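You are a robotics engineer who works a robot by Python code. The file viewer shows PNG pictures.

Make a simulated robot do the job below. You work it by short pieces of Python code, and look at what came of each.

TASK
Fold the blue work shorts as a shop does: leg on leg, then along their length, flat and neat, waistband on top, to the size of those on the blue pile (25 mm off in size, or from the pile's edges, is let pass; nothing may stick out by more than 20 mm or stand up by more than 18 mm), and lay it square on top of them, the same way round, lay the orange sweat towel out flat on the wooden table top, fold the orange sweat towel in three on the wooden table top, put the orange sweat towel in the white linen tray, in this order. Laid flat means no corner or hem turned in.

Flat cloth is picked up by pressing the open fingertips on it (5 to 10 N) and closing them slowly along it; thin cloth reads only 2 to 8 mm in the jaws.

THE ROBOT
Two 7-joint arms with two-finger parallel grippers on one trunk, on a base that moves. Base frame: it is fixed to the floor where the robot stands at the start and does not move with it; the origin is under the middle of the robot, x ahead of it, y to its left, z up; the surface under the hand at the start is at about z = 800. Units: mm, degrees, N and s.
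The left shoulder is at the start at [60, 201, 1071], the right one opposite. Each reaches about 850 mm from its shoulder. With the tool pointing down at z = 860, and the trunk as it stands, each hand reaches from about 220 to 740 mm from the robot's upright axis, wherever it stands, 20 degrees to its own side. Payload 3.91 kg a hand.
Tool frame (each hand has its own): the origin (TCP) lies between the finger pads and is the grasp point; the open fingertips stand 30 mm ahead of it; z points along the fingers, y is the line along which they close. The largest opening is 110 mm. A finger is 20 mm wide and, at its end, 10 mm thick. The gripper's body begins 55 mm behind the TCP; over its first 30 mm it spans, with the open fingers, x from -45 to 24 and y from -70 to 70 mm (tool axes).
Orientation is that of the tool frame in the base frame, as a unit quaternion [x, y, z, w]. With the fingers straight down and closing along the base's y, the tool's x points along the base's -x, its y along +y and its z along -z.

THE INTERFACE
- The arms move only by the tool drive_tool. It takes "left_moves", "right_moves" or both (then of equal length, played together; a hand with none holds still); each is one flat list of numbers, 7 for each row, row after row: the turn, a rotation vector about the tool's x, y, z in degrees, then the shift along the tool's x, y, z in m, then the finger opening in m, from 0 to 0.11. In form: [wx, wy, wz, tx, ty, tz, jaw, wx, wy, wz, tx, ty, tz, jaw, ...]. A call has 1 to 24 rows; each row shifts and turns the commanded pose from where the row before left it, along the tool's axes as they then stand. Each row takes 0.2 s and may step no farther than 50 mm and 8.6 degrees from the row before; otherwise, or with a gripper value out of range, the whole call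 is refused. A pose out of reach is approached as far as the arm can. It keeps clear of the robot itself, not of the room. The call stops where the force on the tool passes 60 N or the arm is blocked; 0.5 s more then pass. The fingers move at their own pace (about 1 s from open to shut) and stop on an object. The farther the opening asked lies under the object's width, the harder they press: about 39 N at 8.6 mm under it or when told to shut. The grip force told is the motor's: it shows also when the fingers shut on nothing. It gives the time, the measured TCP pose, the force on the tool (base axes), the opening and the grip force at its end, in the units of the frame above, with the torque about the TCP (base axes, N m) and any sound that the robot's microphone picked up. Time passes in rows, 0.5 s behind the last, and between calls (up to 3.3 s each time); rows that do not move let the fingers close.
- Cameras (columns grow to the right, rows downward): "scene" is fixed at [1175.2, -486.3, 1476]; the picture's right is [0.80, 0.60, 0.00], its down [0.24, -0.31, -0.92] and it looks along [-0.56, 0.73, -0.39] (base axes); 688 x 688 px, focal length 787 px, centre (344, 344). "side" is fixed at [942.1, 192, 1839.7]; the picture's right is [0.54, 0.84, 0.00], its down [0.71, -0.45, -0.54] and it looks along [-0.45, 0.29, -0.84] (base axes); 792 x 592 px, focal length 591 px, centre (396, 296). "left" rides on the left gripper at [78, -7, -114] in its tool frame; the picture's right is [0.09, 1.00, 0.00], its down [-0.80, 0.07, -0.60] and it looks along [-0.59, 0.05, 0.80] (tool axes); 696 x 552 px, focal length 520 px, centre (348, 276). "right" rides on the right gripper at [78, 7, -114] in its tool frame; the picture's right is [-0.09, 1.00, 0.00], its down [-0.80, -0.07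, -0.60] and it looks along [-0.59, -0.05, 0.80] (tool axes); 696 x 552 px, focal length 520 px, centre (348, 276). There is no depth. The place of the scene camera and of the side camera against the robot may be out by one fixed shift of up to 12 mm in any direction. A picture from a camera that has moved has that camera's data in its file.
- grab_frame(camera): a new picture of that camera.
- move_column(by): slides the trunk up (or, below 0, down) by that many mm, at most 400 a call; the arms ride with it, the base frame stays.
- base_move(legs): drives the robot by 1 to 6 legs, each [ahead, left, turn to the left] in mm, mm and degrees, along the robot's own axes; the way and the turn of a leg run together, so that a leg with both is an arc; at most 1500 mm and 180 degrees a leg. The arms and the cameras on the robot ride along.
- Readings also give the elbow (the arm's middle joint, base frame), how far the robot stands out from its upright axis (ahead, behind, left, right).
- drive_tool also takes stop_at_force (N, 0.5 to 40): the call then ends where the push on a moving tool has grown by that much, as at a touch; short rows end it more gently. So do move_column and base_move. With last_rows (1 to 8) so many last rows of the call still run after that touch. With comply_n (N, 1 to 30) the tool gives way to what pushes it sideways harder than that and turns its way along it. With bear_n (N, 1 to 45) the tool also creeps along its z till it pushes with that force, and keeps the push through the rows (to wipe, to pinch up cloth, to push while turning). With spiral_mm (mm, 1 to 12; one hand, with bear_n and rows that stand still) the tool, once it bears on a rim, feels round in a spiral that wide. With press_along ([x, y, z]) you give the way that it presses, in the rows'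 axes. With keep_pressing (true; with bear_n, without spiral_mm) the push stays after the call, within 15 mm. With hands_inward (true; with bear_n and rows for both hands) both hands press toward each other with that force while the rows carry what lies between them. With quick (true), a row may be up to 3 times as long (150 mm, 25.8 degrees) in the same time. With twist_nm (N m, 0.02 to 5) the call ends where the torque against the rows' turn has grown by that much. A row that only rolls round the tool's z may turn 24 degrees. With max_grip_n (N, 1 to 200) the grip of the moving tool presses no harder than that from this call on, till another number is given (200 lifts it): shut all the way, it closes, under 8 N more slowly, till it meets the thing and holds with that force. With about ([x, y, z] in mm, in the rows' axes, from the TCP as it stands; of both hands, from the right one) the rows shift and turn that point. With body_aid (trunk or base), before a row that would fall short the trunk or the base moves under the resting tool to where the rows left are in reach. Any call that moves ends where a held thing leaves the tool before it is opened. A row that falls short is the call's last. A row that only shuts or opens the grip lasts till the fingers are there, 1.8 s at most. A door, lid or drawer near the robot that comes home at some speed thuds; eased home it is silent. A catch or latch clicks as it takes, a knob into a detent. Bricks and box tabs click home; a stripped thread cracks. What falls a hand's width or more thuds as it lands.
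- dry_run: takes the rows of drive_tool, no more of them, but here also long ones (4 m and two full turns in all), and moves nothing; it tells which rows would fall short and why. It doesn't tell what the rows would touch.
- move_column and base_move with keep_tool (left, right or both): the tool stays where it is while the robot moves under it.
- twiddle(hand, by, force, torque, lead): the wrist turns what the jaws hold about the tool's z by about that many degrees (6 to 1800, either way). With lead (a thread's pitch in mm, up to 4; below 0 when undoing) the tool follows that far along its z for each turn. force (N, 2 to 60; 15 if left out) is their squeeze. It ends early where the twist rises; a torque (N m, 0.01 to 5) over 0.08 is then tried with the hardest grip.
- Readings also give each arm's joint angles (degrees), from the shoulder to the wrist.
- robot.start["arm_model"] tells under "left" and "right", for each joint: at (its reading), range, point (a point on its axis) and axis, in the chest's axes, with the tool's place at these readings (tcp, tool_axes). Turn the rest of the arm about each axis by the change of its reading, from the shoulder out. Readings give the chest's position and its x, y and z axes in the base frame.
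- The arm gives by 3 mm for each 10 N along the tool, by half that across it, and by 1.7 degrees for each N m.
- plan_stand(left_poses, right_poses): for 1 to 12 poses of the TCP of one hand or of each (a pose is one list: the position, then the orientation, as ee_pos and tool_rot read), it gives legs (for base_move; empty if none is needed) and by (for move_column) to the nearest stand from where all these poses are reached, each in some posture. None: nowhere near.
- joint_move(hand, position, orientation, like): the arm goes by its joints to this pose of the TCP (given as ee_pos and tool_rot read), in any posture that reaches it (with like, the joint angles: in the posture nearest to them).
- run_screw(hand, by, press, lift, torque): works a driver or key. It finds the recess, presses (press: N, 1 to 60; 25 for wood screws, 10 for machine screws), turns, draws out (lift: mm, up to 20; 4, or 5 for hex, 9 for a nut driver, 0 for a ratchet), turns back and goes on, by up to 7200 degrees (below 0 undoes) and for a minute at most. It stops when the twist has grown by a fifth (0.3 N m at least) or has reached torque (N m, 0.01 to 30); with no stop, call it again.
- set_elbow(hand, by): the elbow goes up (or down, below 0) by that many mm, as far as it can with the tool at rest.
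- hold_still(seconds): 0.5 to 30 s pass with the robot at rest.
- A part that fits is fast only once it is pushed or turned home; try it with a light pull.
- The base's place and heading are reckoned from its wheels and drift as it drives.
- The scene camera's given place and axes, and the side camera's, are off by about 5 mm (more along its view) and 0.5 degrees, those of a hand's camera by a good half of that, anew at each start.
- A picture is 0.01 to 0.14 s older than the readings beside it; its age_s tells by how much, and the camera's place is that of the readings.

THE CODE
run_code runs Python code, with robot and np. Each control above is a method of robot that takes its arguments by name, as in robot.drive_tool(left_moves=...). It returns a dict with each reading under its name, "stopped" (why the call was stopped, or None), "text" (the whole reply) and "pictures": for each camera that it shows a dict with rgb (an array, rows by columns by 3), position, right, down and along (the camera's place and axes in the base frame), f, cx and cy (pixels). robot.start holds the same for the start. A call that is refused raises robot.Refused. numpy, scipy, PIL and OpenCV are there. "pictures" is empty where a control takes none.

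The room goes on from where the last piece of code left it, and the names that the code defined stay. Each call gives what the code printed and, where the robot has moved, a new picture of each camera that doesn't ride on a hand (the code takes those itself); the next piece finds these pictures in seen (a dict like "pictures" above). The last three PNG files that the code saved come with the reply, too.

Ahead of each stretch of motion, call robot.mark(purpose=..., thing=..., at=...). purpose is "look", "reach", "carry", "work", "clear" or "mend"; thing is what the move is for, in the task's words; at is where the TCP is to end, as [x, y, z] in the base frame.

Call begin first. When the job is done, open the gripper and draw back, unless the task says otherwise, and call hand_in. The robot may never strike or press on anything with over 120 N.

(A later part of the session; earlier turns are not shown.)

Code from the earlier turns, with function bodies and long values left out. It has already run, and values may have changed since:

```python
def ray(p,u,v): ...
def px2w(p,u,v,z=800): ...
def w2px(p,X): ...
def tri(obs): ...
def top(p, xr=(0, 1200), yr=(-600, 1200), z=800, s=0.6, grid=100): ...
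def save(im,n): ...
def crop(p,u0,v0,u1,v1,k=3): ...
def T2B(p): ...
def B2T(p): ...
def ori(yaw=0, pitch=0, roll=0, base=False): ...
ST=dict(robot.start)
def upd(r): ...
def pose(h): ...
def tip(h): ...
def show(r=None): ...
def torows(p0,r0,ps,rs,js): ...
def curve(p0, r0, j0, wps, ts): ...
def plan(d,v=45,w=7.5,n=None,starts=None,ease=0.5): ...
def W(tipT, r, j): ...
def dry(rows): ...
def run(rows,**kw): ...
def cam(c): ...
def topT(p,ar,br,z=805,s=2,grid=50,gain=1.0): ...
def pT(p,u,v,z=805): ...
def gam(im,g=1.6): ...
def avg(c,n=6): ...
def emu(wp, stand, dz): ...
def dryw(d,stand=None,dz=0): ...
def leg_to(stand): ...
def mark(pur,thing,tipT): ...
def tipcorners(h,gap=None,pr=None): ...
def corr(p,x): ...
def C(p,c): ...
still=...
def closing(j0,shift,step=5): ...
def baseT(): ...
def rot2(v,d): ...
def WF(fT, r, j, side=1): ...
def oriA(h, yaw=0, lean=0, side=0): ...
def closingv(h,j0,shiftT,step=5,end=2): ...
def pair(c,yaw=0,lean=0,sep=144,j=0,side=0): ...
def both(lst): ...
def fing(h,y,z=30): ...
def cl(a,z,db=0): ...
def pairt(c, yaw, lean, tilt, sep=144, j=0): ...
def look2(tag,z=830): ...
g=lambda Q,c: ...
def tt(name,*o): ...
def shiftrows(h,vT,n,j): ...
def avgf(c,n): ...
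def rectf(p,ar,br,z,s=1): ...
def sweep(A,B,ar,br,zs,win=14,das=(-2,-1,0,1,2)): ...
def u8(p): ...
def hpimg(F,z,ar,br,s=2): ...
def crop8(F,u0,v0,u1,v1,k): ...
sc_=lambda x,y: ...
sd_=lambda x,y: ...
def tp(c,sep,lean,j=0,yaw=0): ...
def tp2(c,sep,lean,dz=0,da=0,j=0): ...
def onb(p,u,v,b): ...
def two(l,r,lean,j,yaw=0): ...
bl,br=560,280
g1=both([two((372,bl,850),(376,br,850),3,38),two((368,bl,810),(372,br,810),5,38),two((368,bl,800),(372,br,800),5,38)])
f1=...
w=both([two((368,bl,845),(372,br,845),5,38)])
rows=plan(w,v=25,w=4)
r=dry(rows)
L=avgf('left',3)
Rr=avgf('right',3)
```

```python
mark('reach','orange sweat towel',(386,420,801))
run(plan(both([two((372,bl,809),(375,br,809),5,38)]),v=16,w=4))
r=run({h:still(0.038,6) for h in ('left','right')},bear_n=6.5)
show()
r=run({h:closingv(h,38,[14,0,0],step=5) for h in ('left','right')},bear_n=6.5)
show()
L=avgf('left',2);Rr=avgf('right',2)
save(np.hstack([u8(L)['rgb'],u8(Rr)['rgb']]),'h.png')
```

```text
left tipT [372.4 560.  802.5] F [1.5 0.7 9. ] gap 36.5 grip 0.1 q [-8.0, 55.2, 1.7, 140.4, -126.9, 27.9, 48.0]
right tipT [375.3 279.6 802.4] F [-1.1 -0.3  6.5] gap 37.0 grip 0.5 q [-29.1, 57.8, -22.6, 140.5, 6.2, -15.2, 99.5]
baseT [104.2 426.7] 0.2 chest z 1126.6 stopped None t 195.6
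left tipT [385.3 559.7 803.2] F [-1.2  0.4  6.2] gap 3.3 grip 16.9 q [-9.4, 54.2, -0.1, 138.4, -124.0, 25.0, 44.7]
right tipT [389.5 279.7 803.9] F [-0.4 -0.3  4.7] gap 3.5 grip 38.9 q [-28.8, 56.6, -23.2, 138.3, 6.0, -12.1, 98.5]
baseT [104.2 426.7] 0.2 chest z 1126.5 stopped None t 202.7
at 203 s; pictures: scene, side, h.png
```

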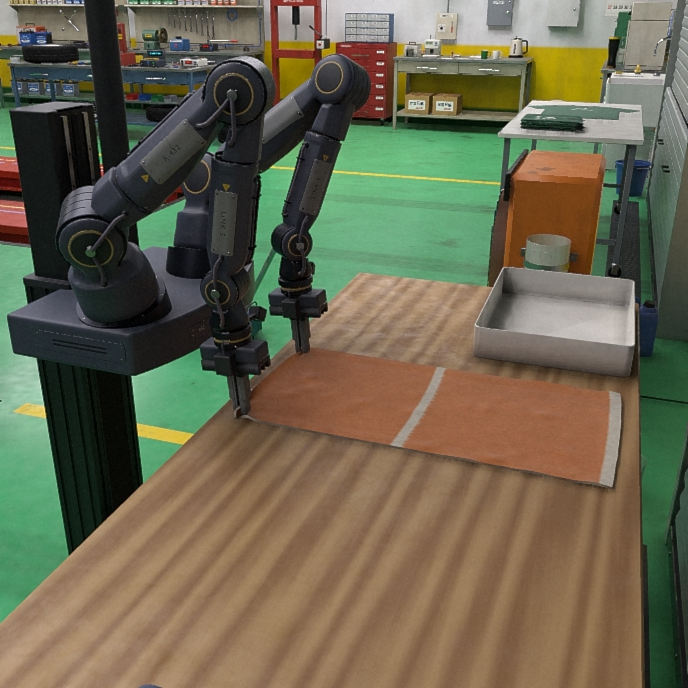

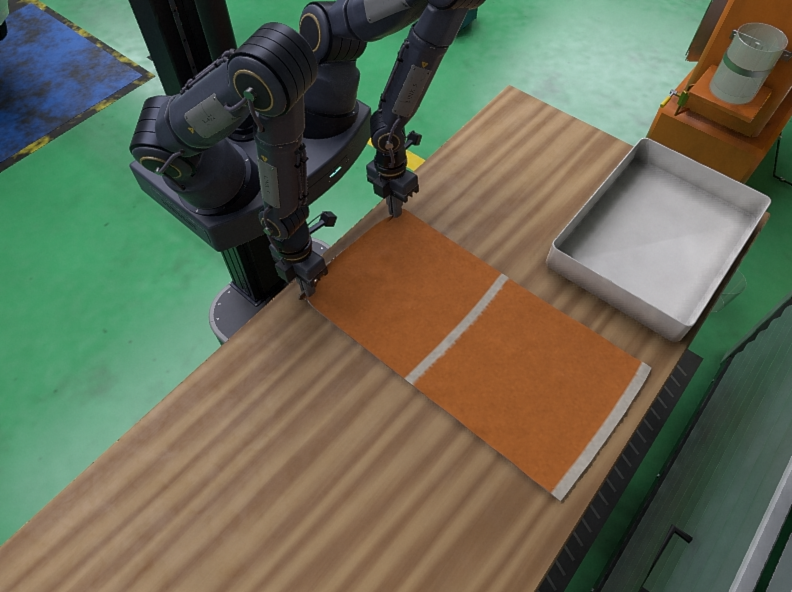

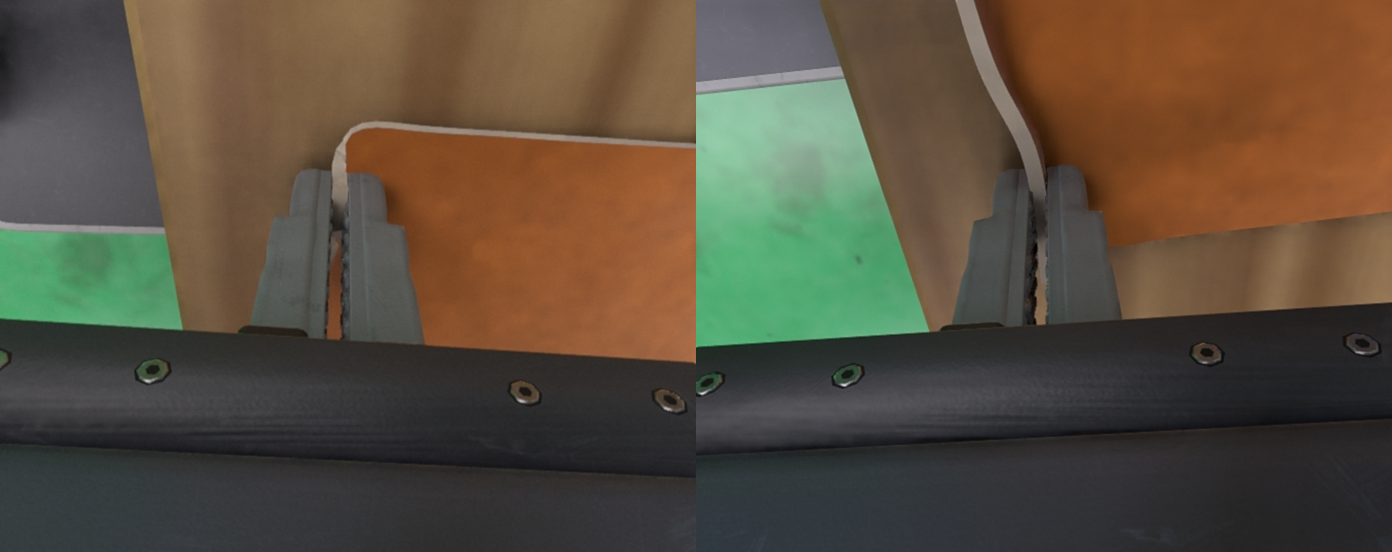

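```python
mark('work','orange sweat towel',(755,421,820))
w=both([two((400,bl,858),(404,br,858),3,0),two((435,bl,912),(439,br,912),0,0),two((474,bl,942),(478,br,942),-5,0)])
rows=plan(w,v=28,w=5);r=dry(rows)
if 'every row' in r['text']:
    run(rows);show()
    if ST['left_opening' if 'left_opening' in ST else [k for k in ST if k.startswith('left') and ('gap' in k or 'open' in k)][0]]>1.5: pass
L=avgf('left',1);Rr=avgf('right',1)
save(np.hstack([u8(L)['rgb'],u8(Rr)['rgb']]),'h.png')
```

```text
8 rows: every row is in reach
left tipT [475.3 559.4 940.4] F [-0.2 -0.3 -0.1] gap 3.3 grip 16.3 q [-1.1, 32.9, 15.4, 116.0, -35.7, 49.0, -46.8]
right tipT [477.4 280.1 940.4] F [-0.6 -0.1 -0.4] gap 3.1 grip 39.7 q [-42.3, 37.2, -38.6, 116.4, 4.4, 41.1, 95.7]
baseT [104.2 426.7] 0.3 chest z 1126.5 stopped None t 204.9
at 206 s; pictures: scene, side, h.png
```

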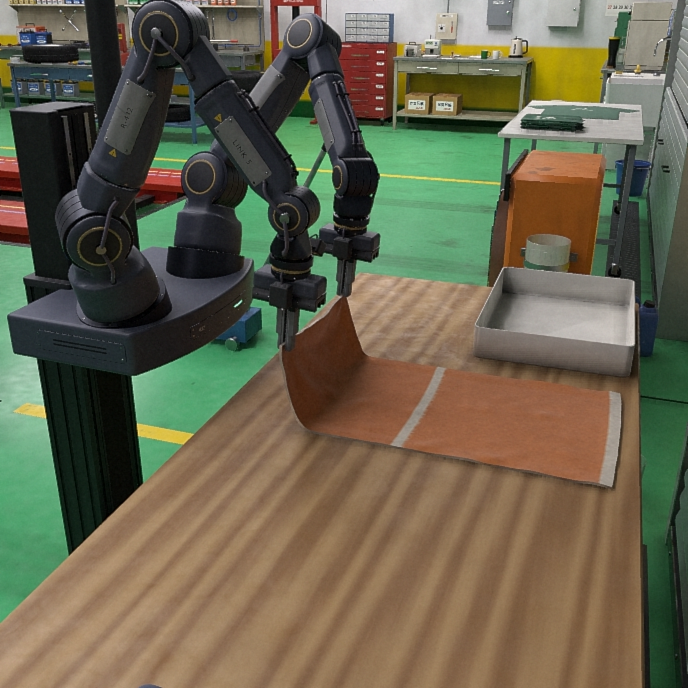

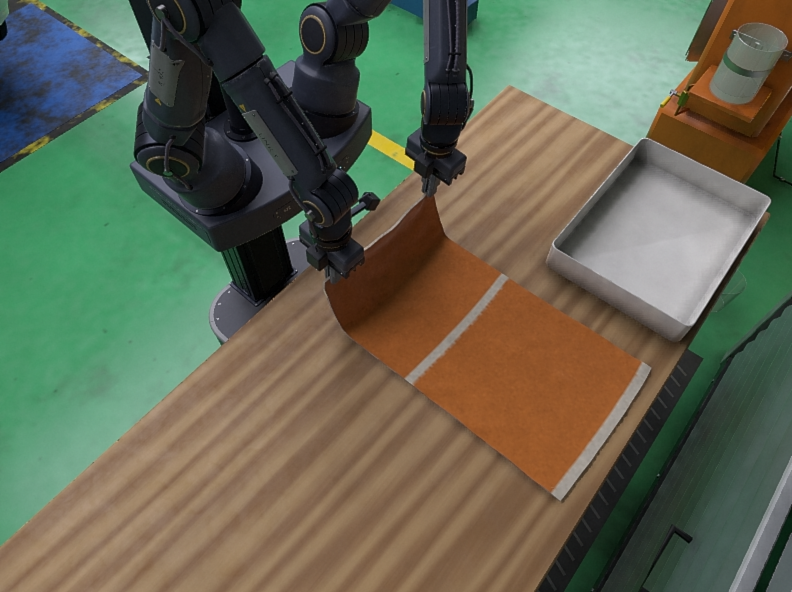

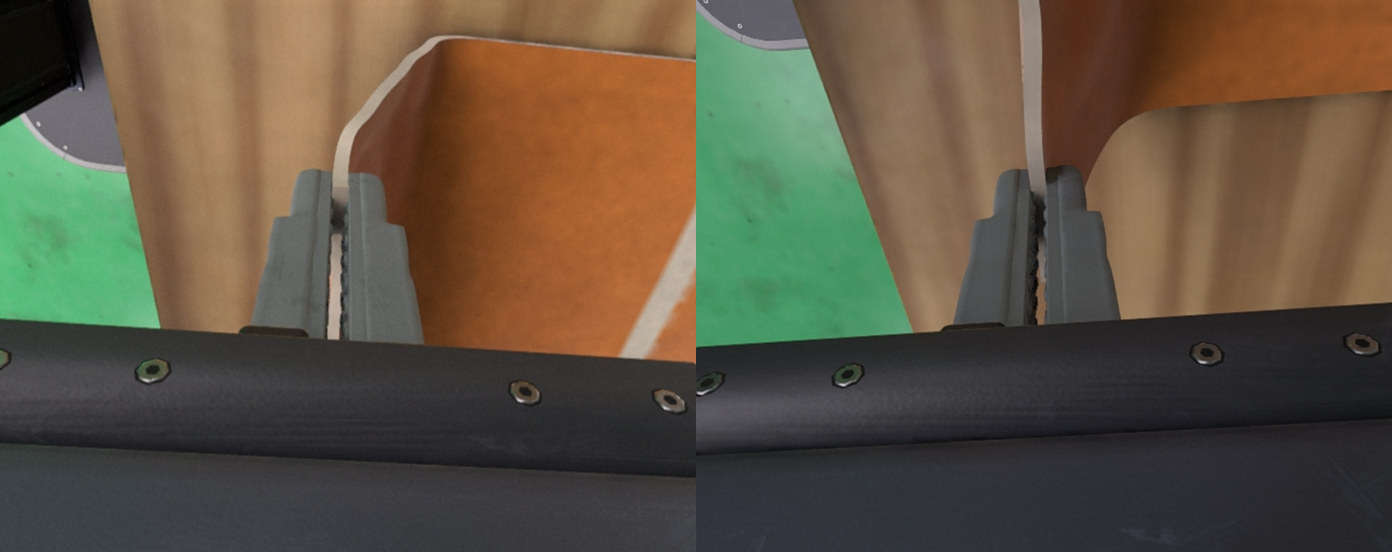

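```python
for st in [(292,426,0)]:
    print(st)
    dryw(both([two((660,bl,940),(664,br,940),-5,0),two((725,bl,868),(729,br,868),-24,0),two((753,bl,820),(756,br,820),-35,0)]),stand=st)
    for ln in(-5,-3,0):
        dryw(both([two((900,566,880),(904,284,880),-5,38),two((1004,566,830),(1008,284,830),ln,38),two((1004,566,799),(1008,284,799),ln,38)]),stand=st)
```

```text
(292, 426, 0)
every row is in reach
left hand would fall short: row 2, 3 (row 2: joint 4 at its end (1 is at the shoulder); short by 31.0 mm and 0.0 degrees; no clear posture reaches the last pose from here; it does with the base 100.0 mm ahead and 0.0 to the left; it does with the tool turned by [10.0, -28.0, 0.0] degrees about the base axes; with body_aid the robot looks for a place from which the rows are in reach)
right hand would fall short: row 2, 3 (row 2: joint 4 at its end (1 is at the shoulder); short by 38.0 mm and 0.0 degrees; no clear posture reaches the last pose from here; it does with the base 100.0 mm ahead and 0.0 to the left; it does with the tool turned by [10.0, -28.0, 0.0] degrees about the base axes; with body_aid the robot looks for a place from which the rows are in reach)
left hand would fall short: row 2, 3 (row 2: joint 4 at its end (1 is at the shoulder); short by 24.0 mm and 0.0 degrees; no clear posture reaches the last pose from here; it does with the base 100.0 mm ahead and 0.0 to the left; it does with the tool turned by [10.0, -28.0, 0.0] degrees about the base axes; with body_aid the robot looks for a place from which the rows are in reach)
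right hand would fall short: row 2, 3 (row 2: joint 4 at its end (1 is at the shoulder); short by 31.0 mm and 0.0 degrees; no clear posture reaches the last pose from here; it does with the base 100.0 mm ahead and 0.0 to the left; it does with the tool turned by [10.0, -28.0, 0.0] degrees about the base axes; with body_aid the robot looks for a place from which the rows are in reach)
left hand would fall short: row 2, 3 (row 2: joint 4 at its end (1 is at the shoulder); short by 11.0 mm and 0.0 degrees; no clear posture reaches the last pose from here; it does with the base 100.0 mm ahead and 0.0 to the left; it does with the tool turned by [10.0, -28.0, 0.0] degrees about the base axes; with body_aid the robot looks for a place from which the rows are in reach)
right hand would fall short: row 2, 3 (row 2: joint 4 at its end (1 is at the shoulder); short by 20.0 mm and 1.0 degrees; no clear posture reaches the last pose from here; it does with the base 100.0 mm ahead and 0.0 to the left; it does with the tool turned by [27.0, -13.0, 0.0] degrees about the base axes; with body_aid the robot looks for a place from which the rows are in reach)
at 206 s; pictures: scene, side
```

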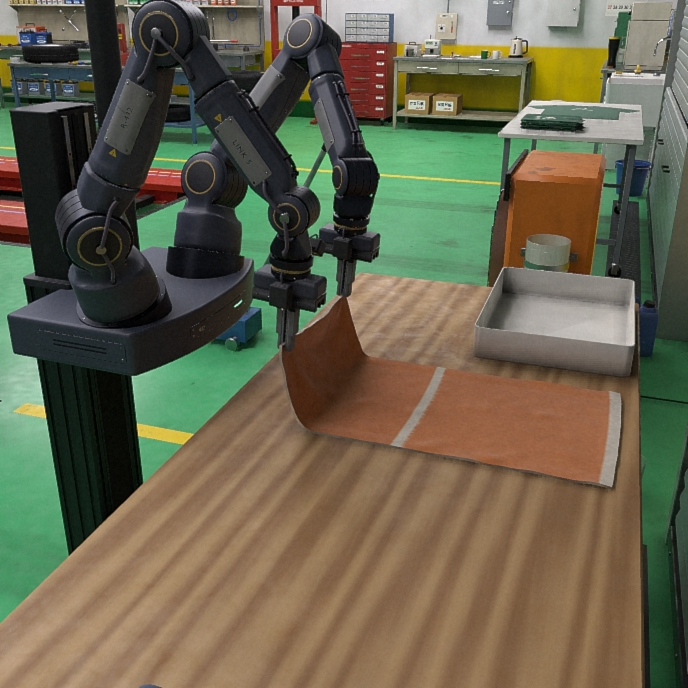

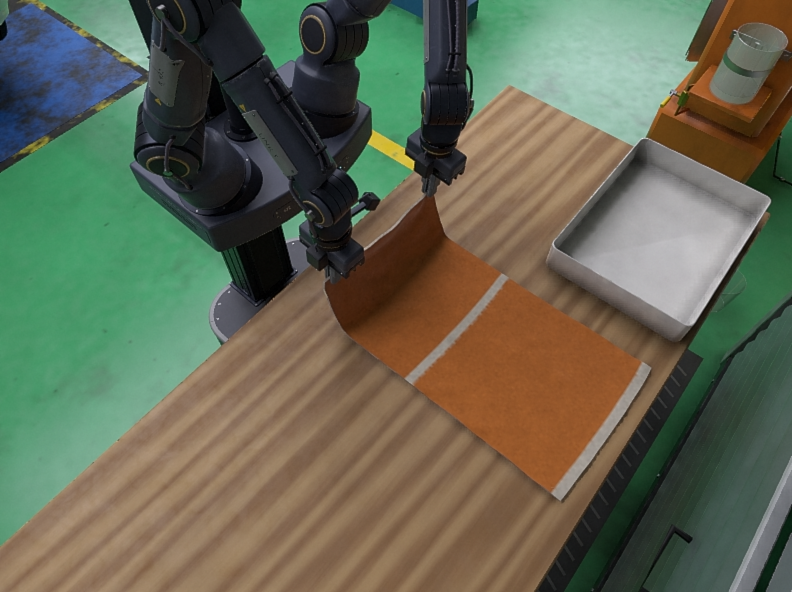

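```python
S=avgf('scene',6);D=avgf('side',6)
a=gam(crop8(S,0,330,200,570,4),2.2) if 'gam' in globals() else None
save(np.clip(255*(crop8(S,0,330,200,570,4)/255.)**0.45,0,255).astype(np.uint8),'s.png')
save(np.clip(255*(crop8(D,190,200,350,360,6)/255.)**0.45,0,255).astype(np.uint8),'d.png')
print([k for k in ST.keys()])
print(robot.start['arm_model']['left'])
```

```text
['stopped', 'text', 'clock', 'left_ee_pos', 'left_tool_rot', 'left_wrist_force', 'left_moment', 'left_finger_gap', 'left_grip_force', 'left_joint angles', 'left_elbow', 'right_ee_pos', 'right_tool_rot', 'right_wrist_force', 'right_moment', 'right_finger_gap', 'right_grip_force', 'right_joint angles', 'right_elbow', 'trunk travel left (down, up)', 'robot x, y, heading', 'stands out', 'chest position', 'chest axes', 'pictures', 'arm_model', "right joints allow a turn about the tool's z of", "left joints allow a turn about the tool's z of", 'left_mean force', 'right_mean force']
{'at': [15.8, 4.23, -1.95, 79.93, -18.92, 89.53, -18.65], 'range': [[-129.0, 129.0], [-84.0, 118.0], [-147.0, 147.0], [2.0, 152.0], [-164.0, 164.0], [-115.0, 115.0], [-172.0, 172.0]], 'point': [[58.9, 145.3, -150.7], [58.7, 200.3, 0.5], [65.8, 236.8, 94.8], [82.3, 321.9, 315.0], [176.9, 353.8, 314.3], [378.0, 421.6, 312.9], [378.1, 421.7, 242.9]], 'axis': [[-0.0011, 0.3419, 0.9397], [-0.2718, 0.9042, -0.3293], [-0.0698, -0.3599, -0.9304], [-0.3044, 0.8959, -0.3237], [-0.9476, -0.3195, 0.0068], [-0.3195, 0.9476, 0.0007], [-0.0012, -0.0011, 1.0]], 'slides': [False, False, False, False, False, False, False], 'tcp': [378.2, 421.8, 107.9], 'tool_axes': [[-1.0, 0.0002, -0.0012], [0.0002, 1.0, 0.0011], [0.0012, 0.0011, -1.0]]}
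at 206 s; pictures: s.png, d.png
```

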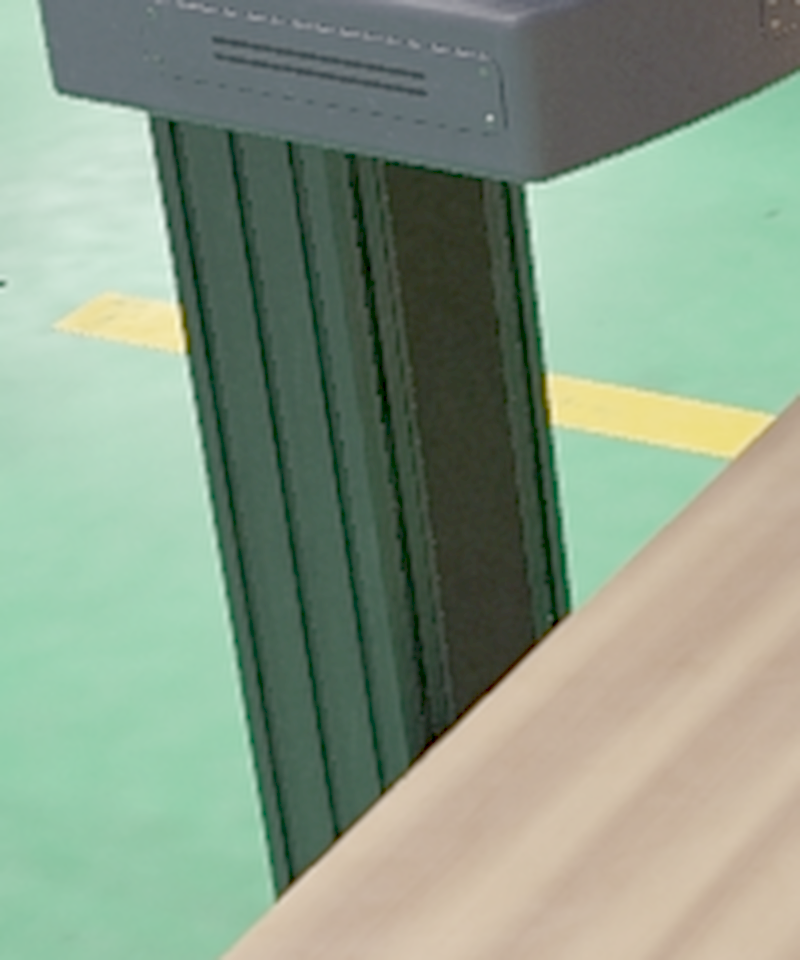

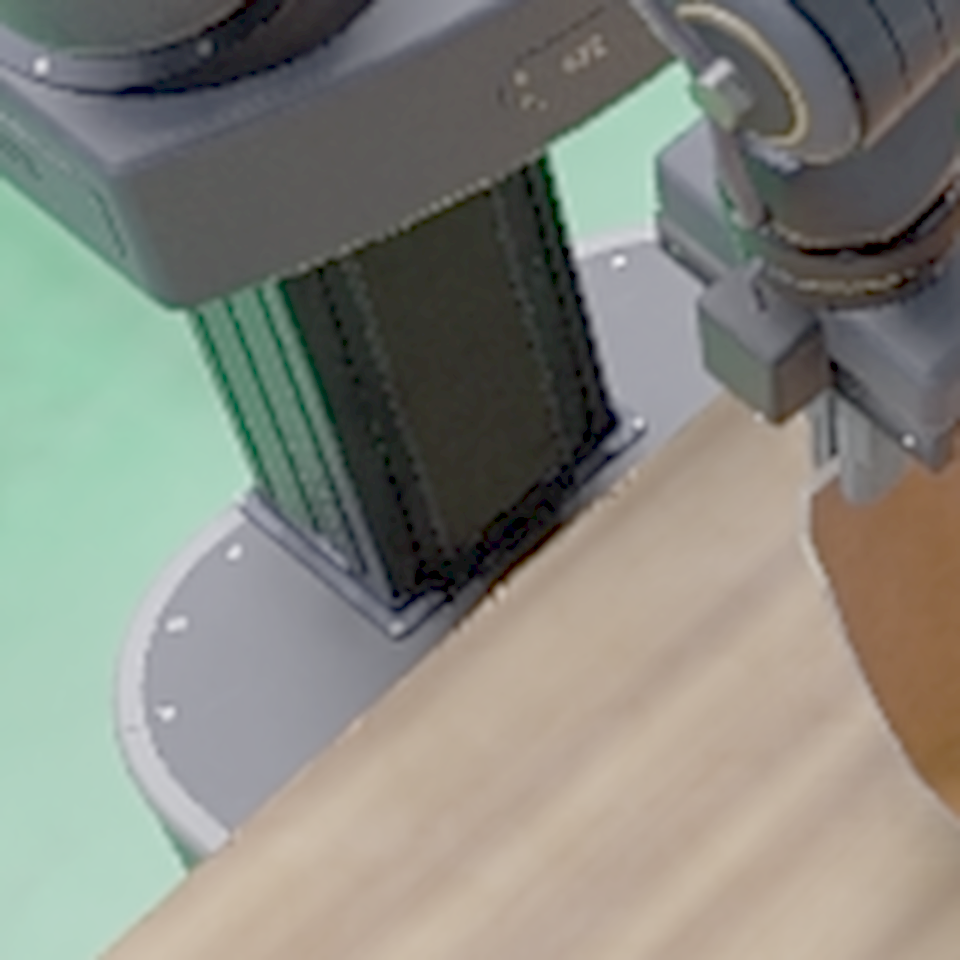

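```python
def rayT(p,u,v):
    return B2T(np.array(p['position'],float)),B2T(np.array(p['right'])*(u-p['cx'])/p['f']+np.array(p['down'])*(v-p['cy'])/p['f']+np.array(p['along']))
def vedge(o1,o2):
    (p1,d1),(p2,d2)=rayT(*o1),rayT(*o2)
    t=np.linalg.solve(np.array([d1[:2],-d2[:2]]).T,(p2-p1)[:2]);return np.round(p1+d1*t[0],1),np.round(p2+d2*t[1],1)
print(vedge((S,131,376.2),(D,281.3,225)),vedge((S,142.8,483),(D,292.5,269.2)))
print(vedge((S,86.2,370),(D,237.2,247.5)),vedge((S,105,517.5),(D,255.3,299.2)))
print(ST['trunk travel left (down, up)'],ST['chest position'],B2T(np.array(ST['chest position'],float)),ST['robot x, y, heading'])
for dz in (0,-50):
  for st in [(292,426,0),(325,426,0),(335,426,0)]:
    print(st,dz);dryw(both([two((900,566,880),(904,284,880),-5,38),two((1004,566,830),(1008,284,830),-4,38),two((1004,566,800),(1008,284,800),-4,38)]),stand=st,dz=dz)
```

```text
(array([ -5.5, 523.8, 702.6]), array([ -5.5, 523.8, 489.8])) (array([ -7.4, 524.3, 421. ]), array([ -7.4, 524.3, 261. ]))
(array([  8.5, 359.9, 793. ]), array([  8.5, 359.9, 560.3])) (array([  6.1, 356.8, 439.6]), array([  6.1, 356.8, 296.9]))
[-571.0, 19.0] [-37.8, 436.5, 1126.5] [ 101.91329139  426.11591268 1126.5       ] [-35.8, 437.8, 18.7]
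(292, 426, 0) 0
left hand would fall short: row 2, 3 (row 2: joint 4 at its end (1 is at the shoulder); short by 28.0 mm and 0.0 degrees; no clear posture reaches the last pose from here; it does with the base 100.0 mm ahead and 0.0 to the left; it does with the tool turned by [10.0, -28.0, 0.0] degrees about the base axes; with body_aid the robot looks for a place from which the rows are in reach)
right hand would fall short: row 2, 3 (row 2: joint 4 at its end (1 is at the shoulder); short by 35.0 mm and 0.0 degrees; no clear posture reaches the last pose from here; it does with the base 100.0 mm ahead and 0.0 to the left; it does with the tool turned by [10.0, -28.0, 0.0] degrees about the base axes; with body_aid the robot looks for a place from which the rows are in reach)
(325, 426, 0) 0
every row is in reach
(335, 426, 0) 0
every row is in reach
(292, 426, 0) -50
left hand would fall short: row 2, 3 (row 2: joint 4 at its end (1 is at the shoulder); short by 25.0 mm and 0.0 degrees; no clear posture reaches the last pose from here; it does with the base 100.0 mm ahead and 0.0 to the left; it does with the tool turned by [10.0, -28.0, 0.0] degrees about the base axes; with body_aid the robot looks for a place from which the rows are in reach)
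right hand would fall short: row 2, 3 (row 2: joint 4 at its end (1 is at the shoulder); short by 33.0 mm and 0.0 degrees; no clear posture reaches the last pose from here; it does with the base 100.0 mm ahead and 0.0 to the left; it does with the tool turned by [10.0, -28.0, 0.0] degrees about the base axes; with body_aid the robot looks for a place from which the rows are in reach)
(325, 426, 0) -50
every row is in reach
(335, 426, 0) -50
every row is in reach
at 206 s; pictures: scene, side
```

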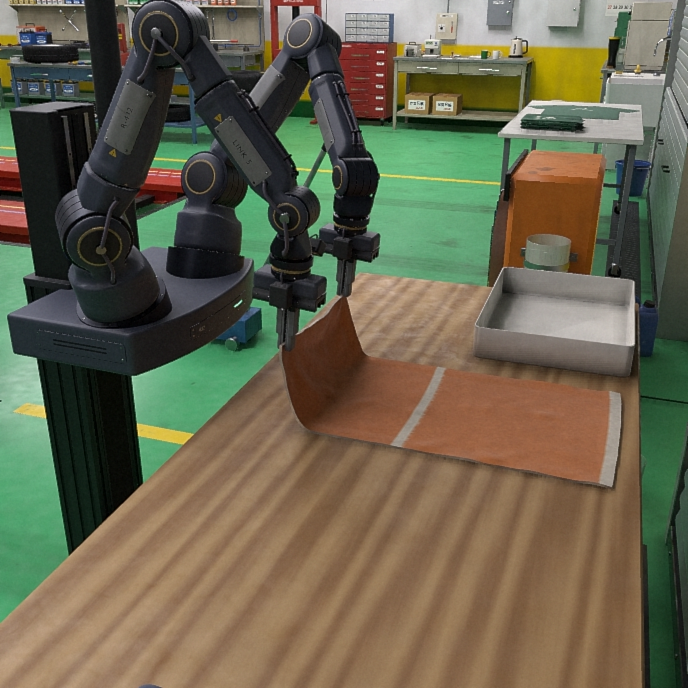

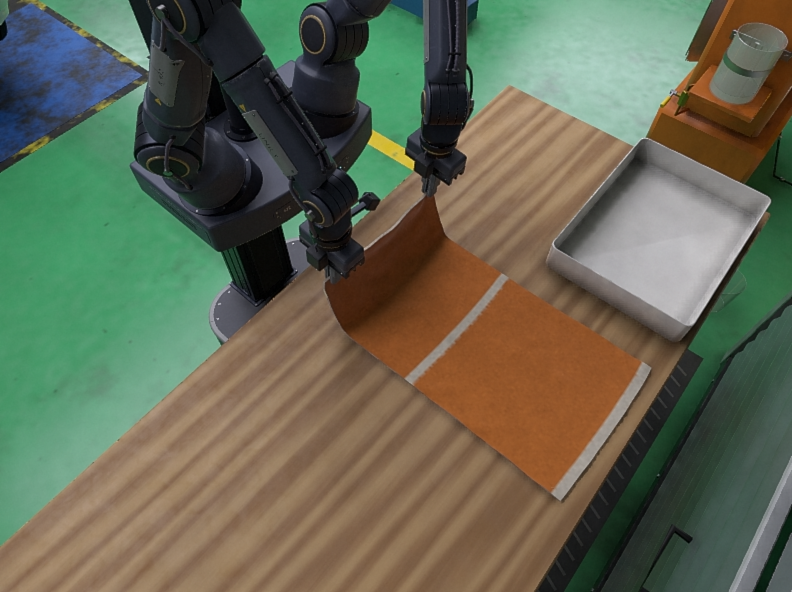

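```python
mark('work','orange sweat towel',(750,421,825))
upd(robot.base_move(legs=[[180,0,-0.3]]))
show()
w=both([two((705,bl+1,890),(708,br+1,890),-18,0),two((742,bl+2,835),(745,br+2,835),-32,0)])
rows=plan(w,v=25,w=5);r=dry(rows)
if 'every row' in r['text']:
    run(rows);show()
S=avgf('scene',4);D=avgf('side',4)
L=avgf('left',3);Rr=avgf('right',3)
save(np.hstack([u8(L)['rgb'],u8(Rr)['rgb']]),'h.png')
save(topT(u8(D),(450,1100),(150,700),z=805,s=1.5),'d.png')
save(crop8(S,280,300,688,540,2.6),'s.png')
```

```text
left tipT [648.  553.5 939.9] F [-0.4 -0.3 -0.5] gap 3.3 grip 16.0 q [-1.1, 32.9, 15.4, 116.1, -35.8, 48.9, -46.7]
right tipT [646.6 274.2 939.8] F [-0.1 -0.2  0.2] gap 2.9 grip 38.4 q [-42.3, 37.3, -38.5, 116.4, 4.4, 41.0, 95.7]
baseT [272.6 424.4] -0.8 chest z 1126.5 stopped None t 207.4
8 rows: every row is in reach
left tipT [741.6 561.6 835.5] F [-0.5 -0.3 -0.4] gap 3.1 grip 15.1 q [4.6, 69.6, 13.3, 67.6, -27.4, 80.5, -65.9]
right tipT [744.7 282.1 835.1] F [-0.4 -0.4  0.5] gap 2.6 grip 38.8 q [-17.7, 73.7, -28.4, 65.0, 10.5, 78.6, 90.4]
baseT [272.4 424.5] -0.8 chest z 1126.5 stopped None t 210.1
at 210 s; pictures: scene, side, h.png, d.png, s.png
```

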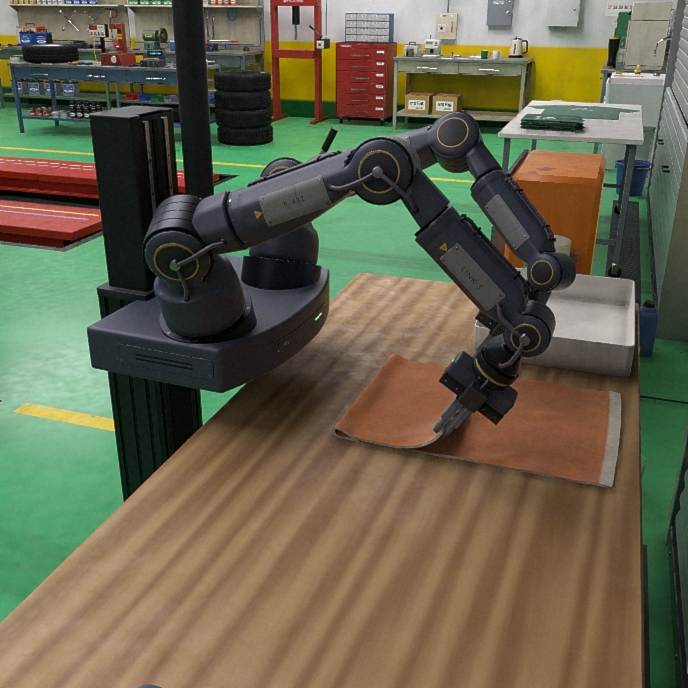

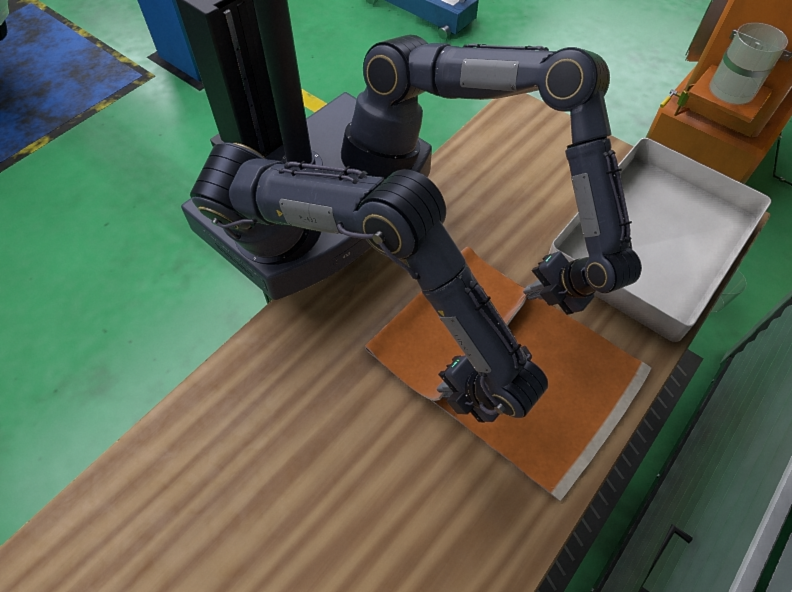

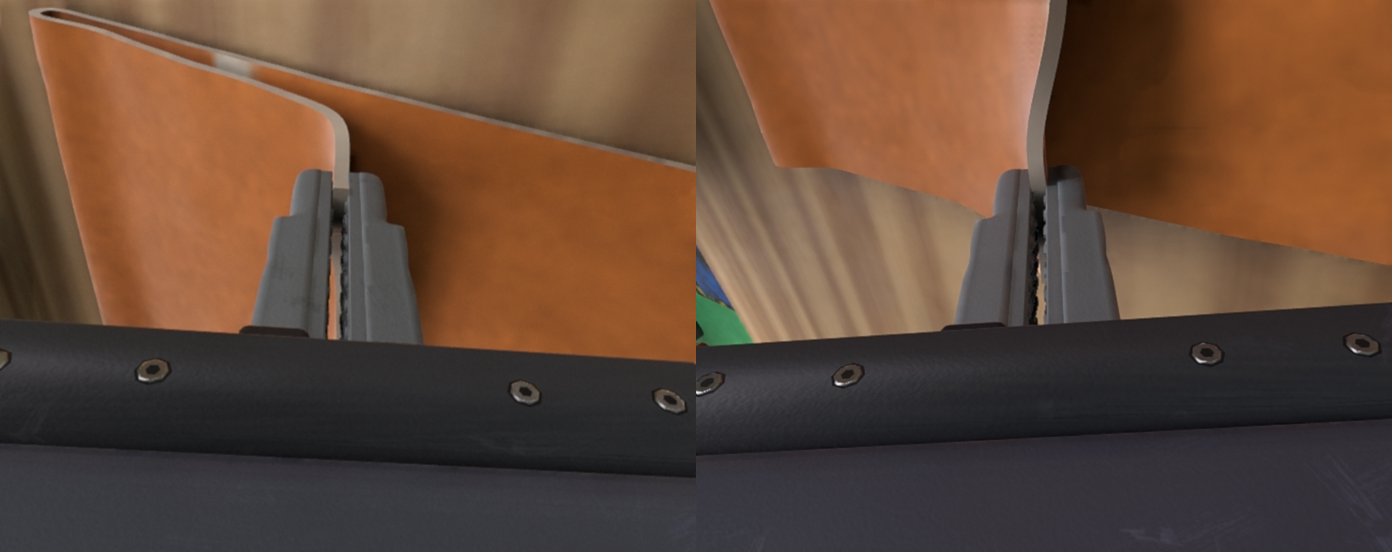

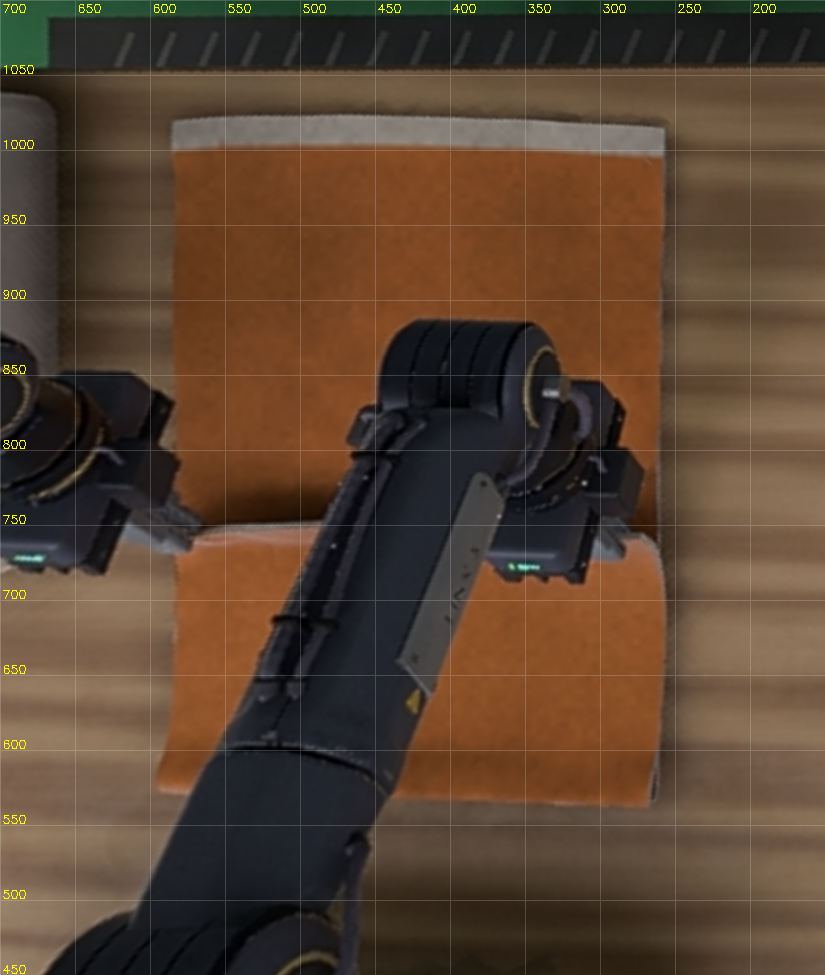

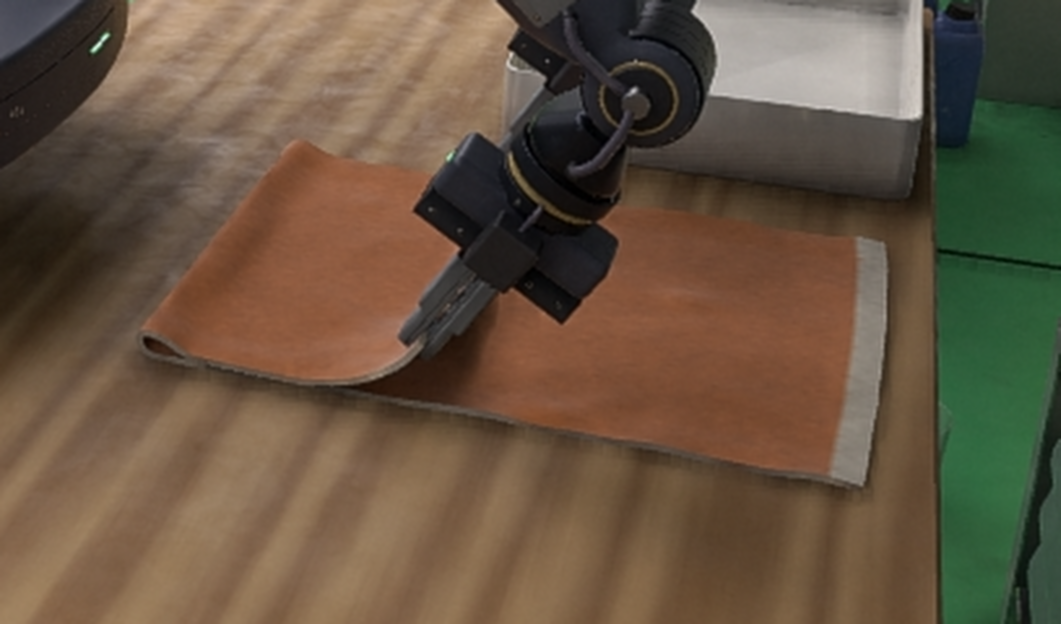

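```python
for uv in [(45,9),(130,27),(232,57),(400,97),(550,131),(695,164)]: print('L',uv,pT(L,*uv,803))
print('L fold',pT(L,31,15,809),pT(L,65,180,809),pT(L,103,320,809))
for uv in [(400,207),(500,227),(694,264)]: print('R',uv,pT(Rr,*uv,803))
print('R fold',pT(Rr,80,164,809),pT(Rr,50,90,809),pT(Rr,17,2,809))
print('R flap side',pT(Rr,150,172,807),pT(Rr,220,195,807),pT(Rr,280,215,809))
print('L flap side',pT(L,110,32,809),pT(L,180,60,807),pT(L,250,80,807))
```

```text
L (45, 9) [559.9 581.6 803. ]
L (130, 27) [616.6 584.2 803. ]
L (232, 57) [671.7 583.6 803. ]
L (400, 97) [742.1 585.9 803. ]
L (550, 131) [789.8 587.8 803. ]
L (695, 164) [826.5 589.3 803. ]
L fold [557.9 579.4 809. ] [551.9 495.5 809. ] [555.1 394.7 809. ]
R (400, 207) [746.7 262.  803. ]
R (500, 227) [784.3 262.5 803. ]
R (694, 264) [840.2 263.9 803. ]
R fold [552.3 249.9 809. ] [553.4 290.2 809. ] [556.7 330.1 809. ]
R flap side [609.5 254.1 807. ] [655.9 250.7 807. ] [692.3 249.5 809. ]
L flap side [611.4 582.  809. ] [648.4 578.4 807. ] [683.6 578.7 807. ]
at 210 s; pictures: none, as the robot has not moved
```

```python
mark('work','orange sweat towel',(750,426,821))
w=both([two((749,566,821),(753,286.5,821),-36,0)])
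run(plan(w,v=10,w=4))
mark('clear','orange sweat towel',(800,426,862))
run({h:[0,0,0,0,0,0,0.012,0,0,0,0,0,0,0.022] for h in ('left','right')})
mark('reach','orange sweat towel',(1003,428,850))
w=both([two((785,566,846),(789,286.5,846),-33,24),two((870,568,868),(874,288,868),-18,34),two((942,570,855),(946,289,855),-4,38)])
rows=plan(w,v=32,w=6);r=dry(rows)
if 'every row' in r['text']:
    run(rows);show()
S=avgf('scene',4);D=avgf('side',4)
L=avgf('left',3);Rr=avgf('right',3)
save(np.hstack([u8(L)['rgb'],u8(Rr)['rgb']]),'h.png')
save(topT(u8(D),(450,1100),(150,700),z=805,s=1.5),'d.png')
save(crop8(S,280,300,688,540,2.6),'s.png')
```

```text
8 rows: every row is in reach
left tipT [942.  570.7 854.2] F [-0.4 -0.1 -0.5] gap 37.2 grip 0.1 q [0.1, 79.5, 11.7, 32.1, -32.3, 76.3, -76.2]
right tipT [945.7 289.7 855.4] F [-0.4 -0.7  0. ] gap 37.6 grip 0.0 q [-11.2, 84.4, -29.0, 25.7, 9.8, 77.3, 93.7]
baseT [272.5 424.5] -0.8 chest z 1126.5 stopped None t 215.3
at 215 s; pictures: scene, side, h.png, d.png, s.png
```

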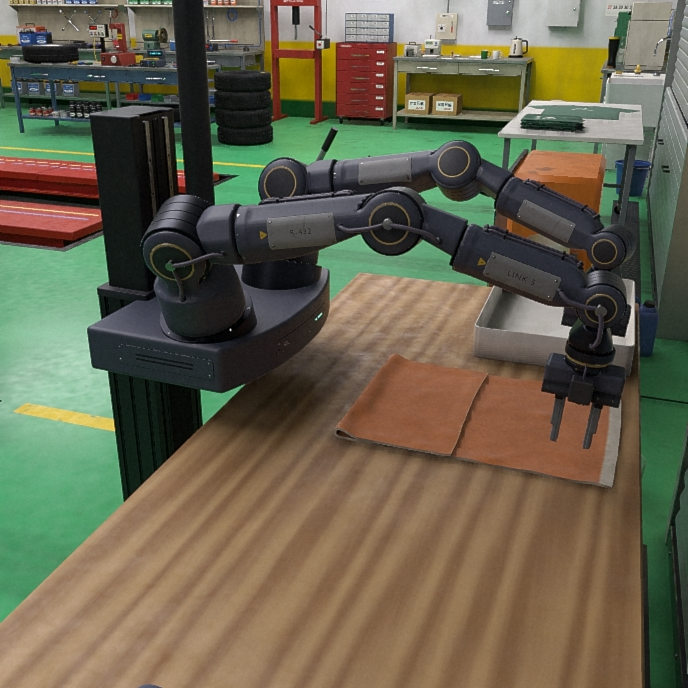

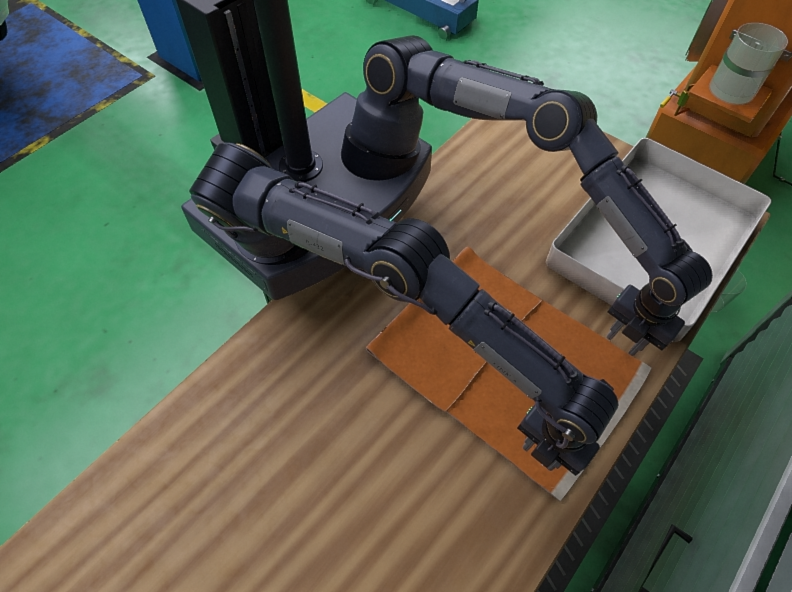

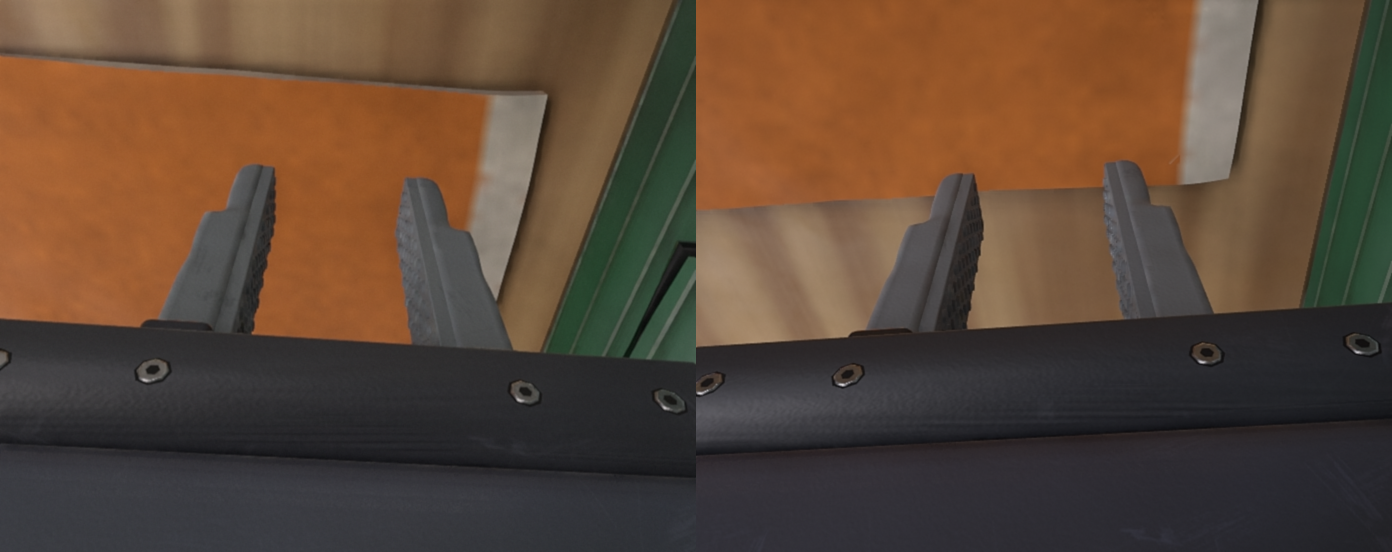

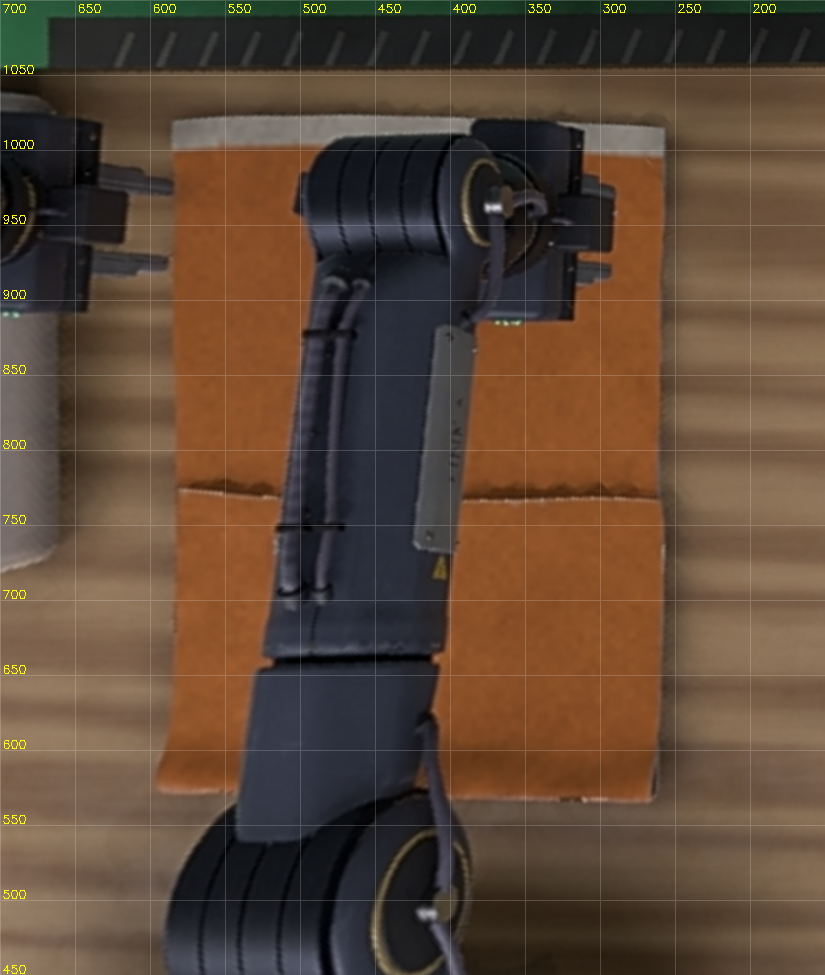

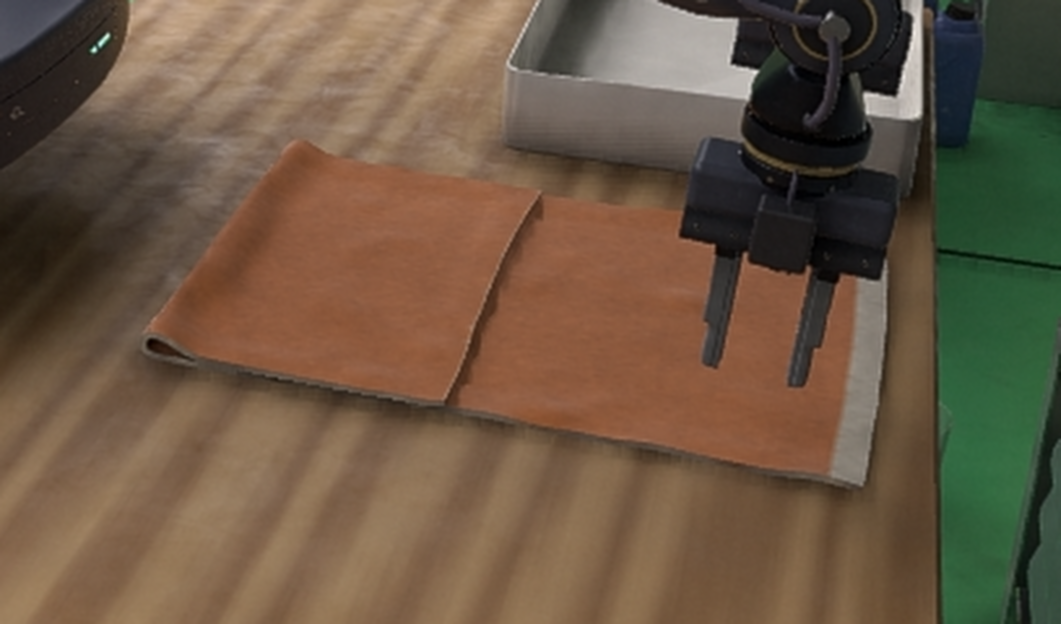

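```python
for uv in [(547,93),(530,170),(498,298),(400,84),(200,68),(2,55)]: print('L',uv,pT(L,*uv,803))
for uv in [(533,178),(548,90),(562,2),(300,191),(2,211)]: print('R',uv,pT(Rr,*uv,803))
print('table',pT(L,672,2,799.6),pT(L,545,350,799.6),pT(Rr,668,2,799.6),pT(Rr,604,305,799.6))
mark('reach','orange sweat towel',(1003,430,850))
upd(robot.base_move(legs=[[62,0,0]]))
show();print(ST['text'][:300])
L=avgf('left',3);Rr=avgf('right',3)
save(np.hstack([u8(L)['rgb'],u8(Rr)['rgb']]),'h.png')
```

```text
L (547, 93) [1010.1  595.3  803. ]
L (530, 170) [1012.8  565.9  803. ]
L (498, 298) [1016.9  502.5  803. ]
L (400, 84) [958.  592.7 803. ]
L (200, 68) [885.7 590.4 803. ]
L (2, 55) [812.7 587.  803. ]
R (533, 178) [1015.8  265.8  803. ]
R (548, 90) [1017.   300.7  803. ]
R (562, 2) [1017.5  329.3  803. ]
R (300, 191) [920.5 265.1 803. ]
R (2, 211) [783.1 262.5 803. ]
table [1041.6  626.9  799.6] [1049.5  470.9  799.6] [1052.9  326.1  799.6] [1058.1  195.   799.6]
left tipT [1004.2  569.8  853.5] F [-0.2 -0.  -0.2] gap 37.2 grip 0.1 q [0.1, 79.6, 11.7, 32.0, -32.3, 76.3, -76.2]
right tipT [1007.   288.2  854.4] F [-0.3 -0.4  0.4] gap 37.6 grip 0.0 q [-11.3, 84.2, -29.0, 26.3, 9.8, 76.9, 93.7]
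baseT [330.  423.4] -0.5 chest z 1126.4 stopped None t 216.7
clock: 216.7
left_ee_pos: [775.0, 858.3, 883.4]
left_tool_rot: [0.585, 0.81, -0.029, -0.021]
left_wrist_force: [-0.2, -0.1, -0.2]
left_moment: [0.0, -0.03, 0.0]
left_finger_gap: 37.2
left_grip_force: 0.1
left_joint angles: [0.1, 79.6, 11.7, 32.0, -32.3, 76.3, -76.2]
left_elbow: [488.0, 839.0, 1184.0
at 217 s; pictures: scene, side, h.png
```

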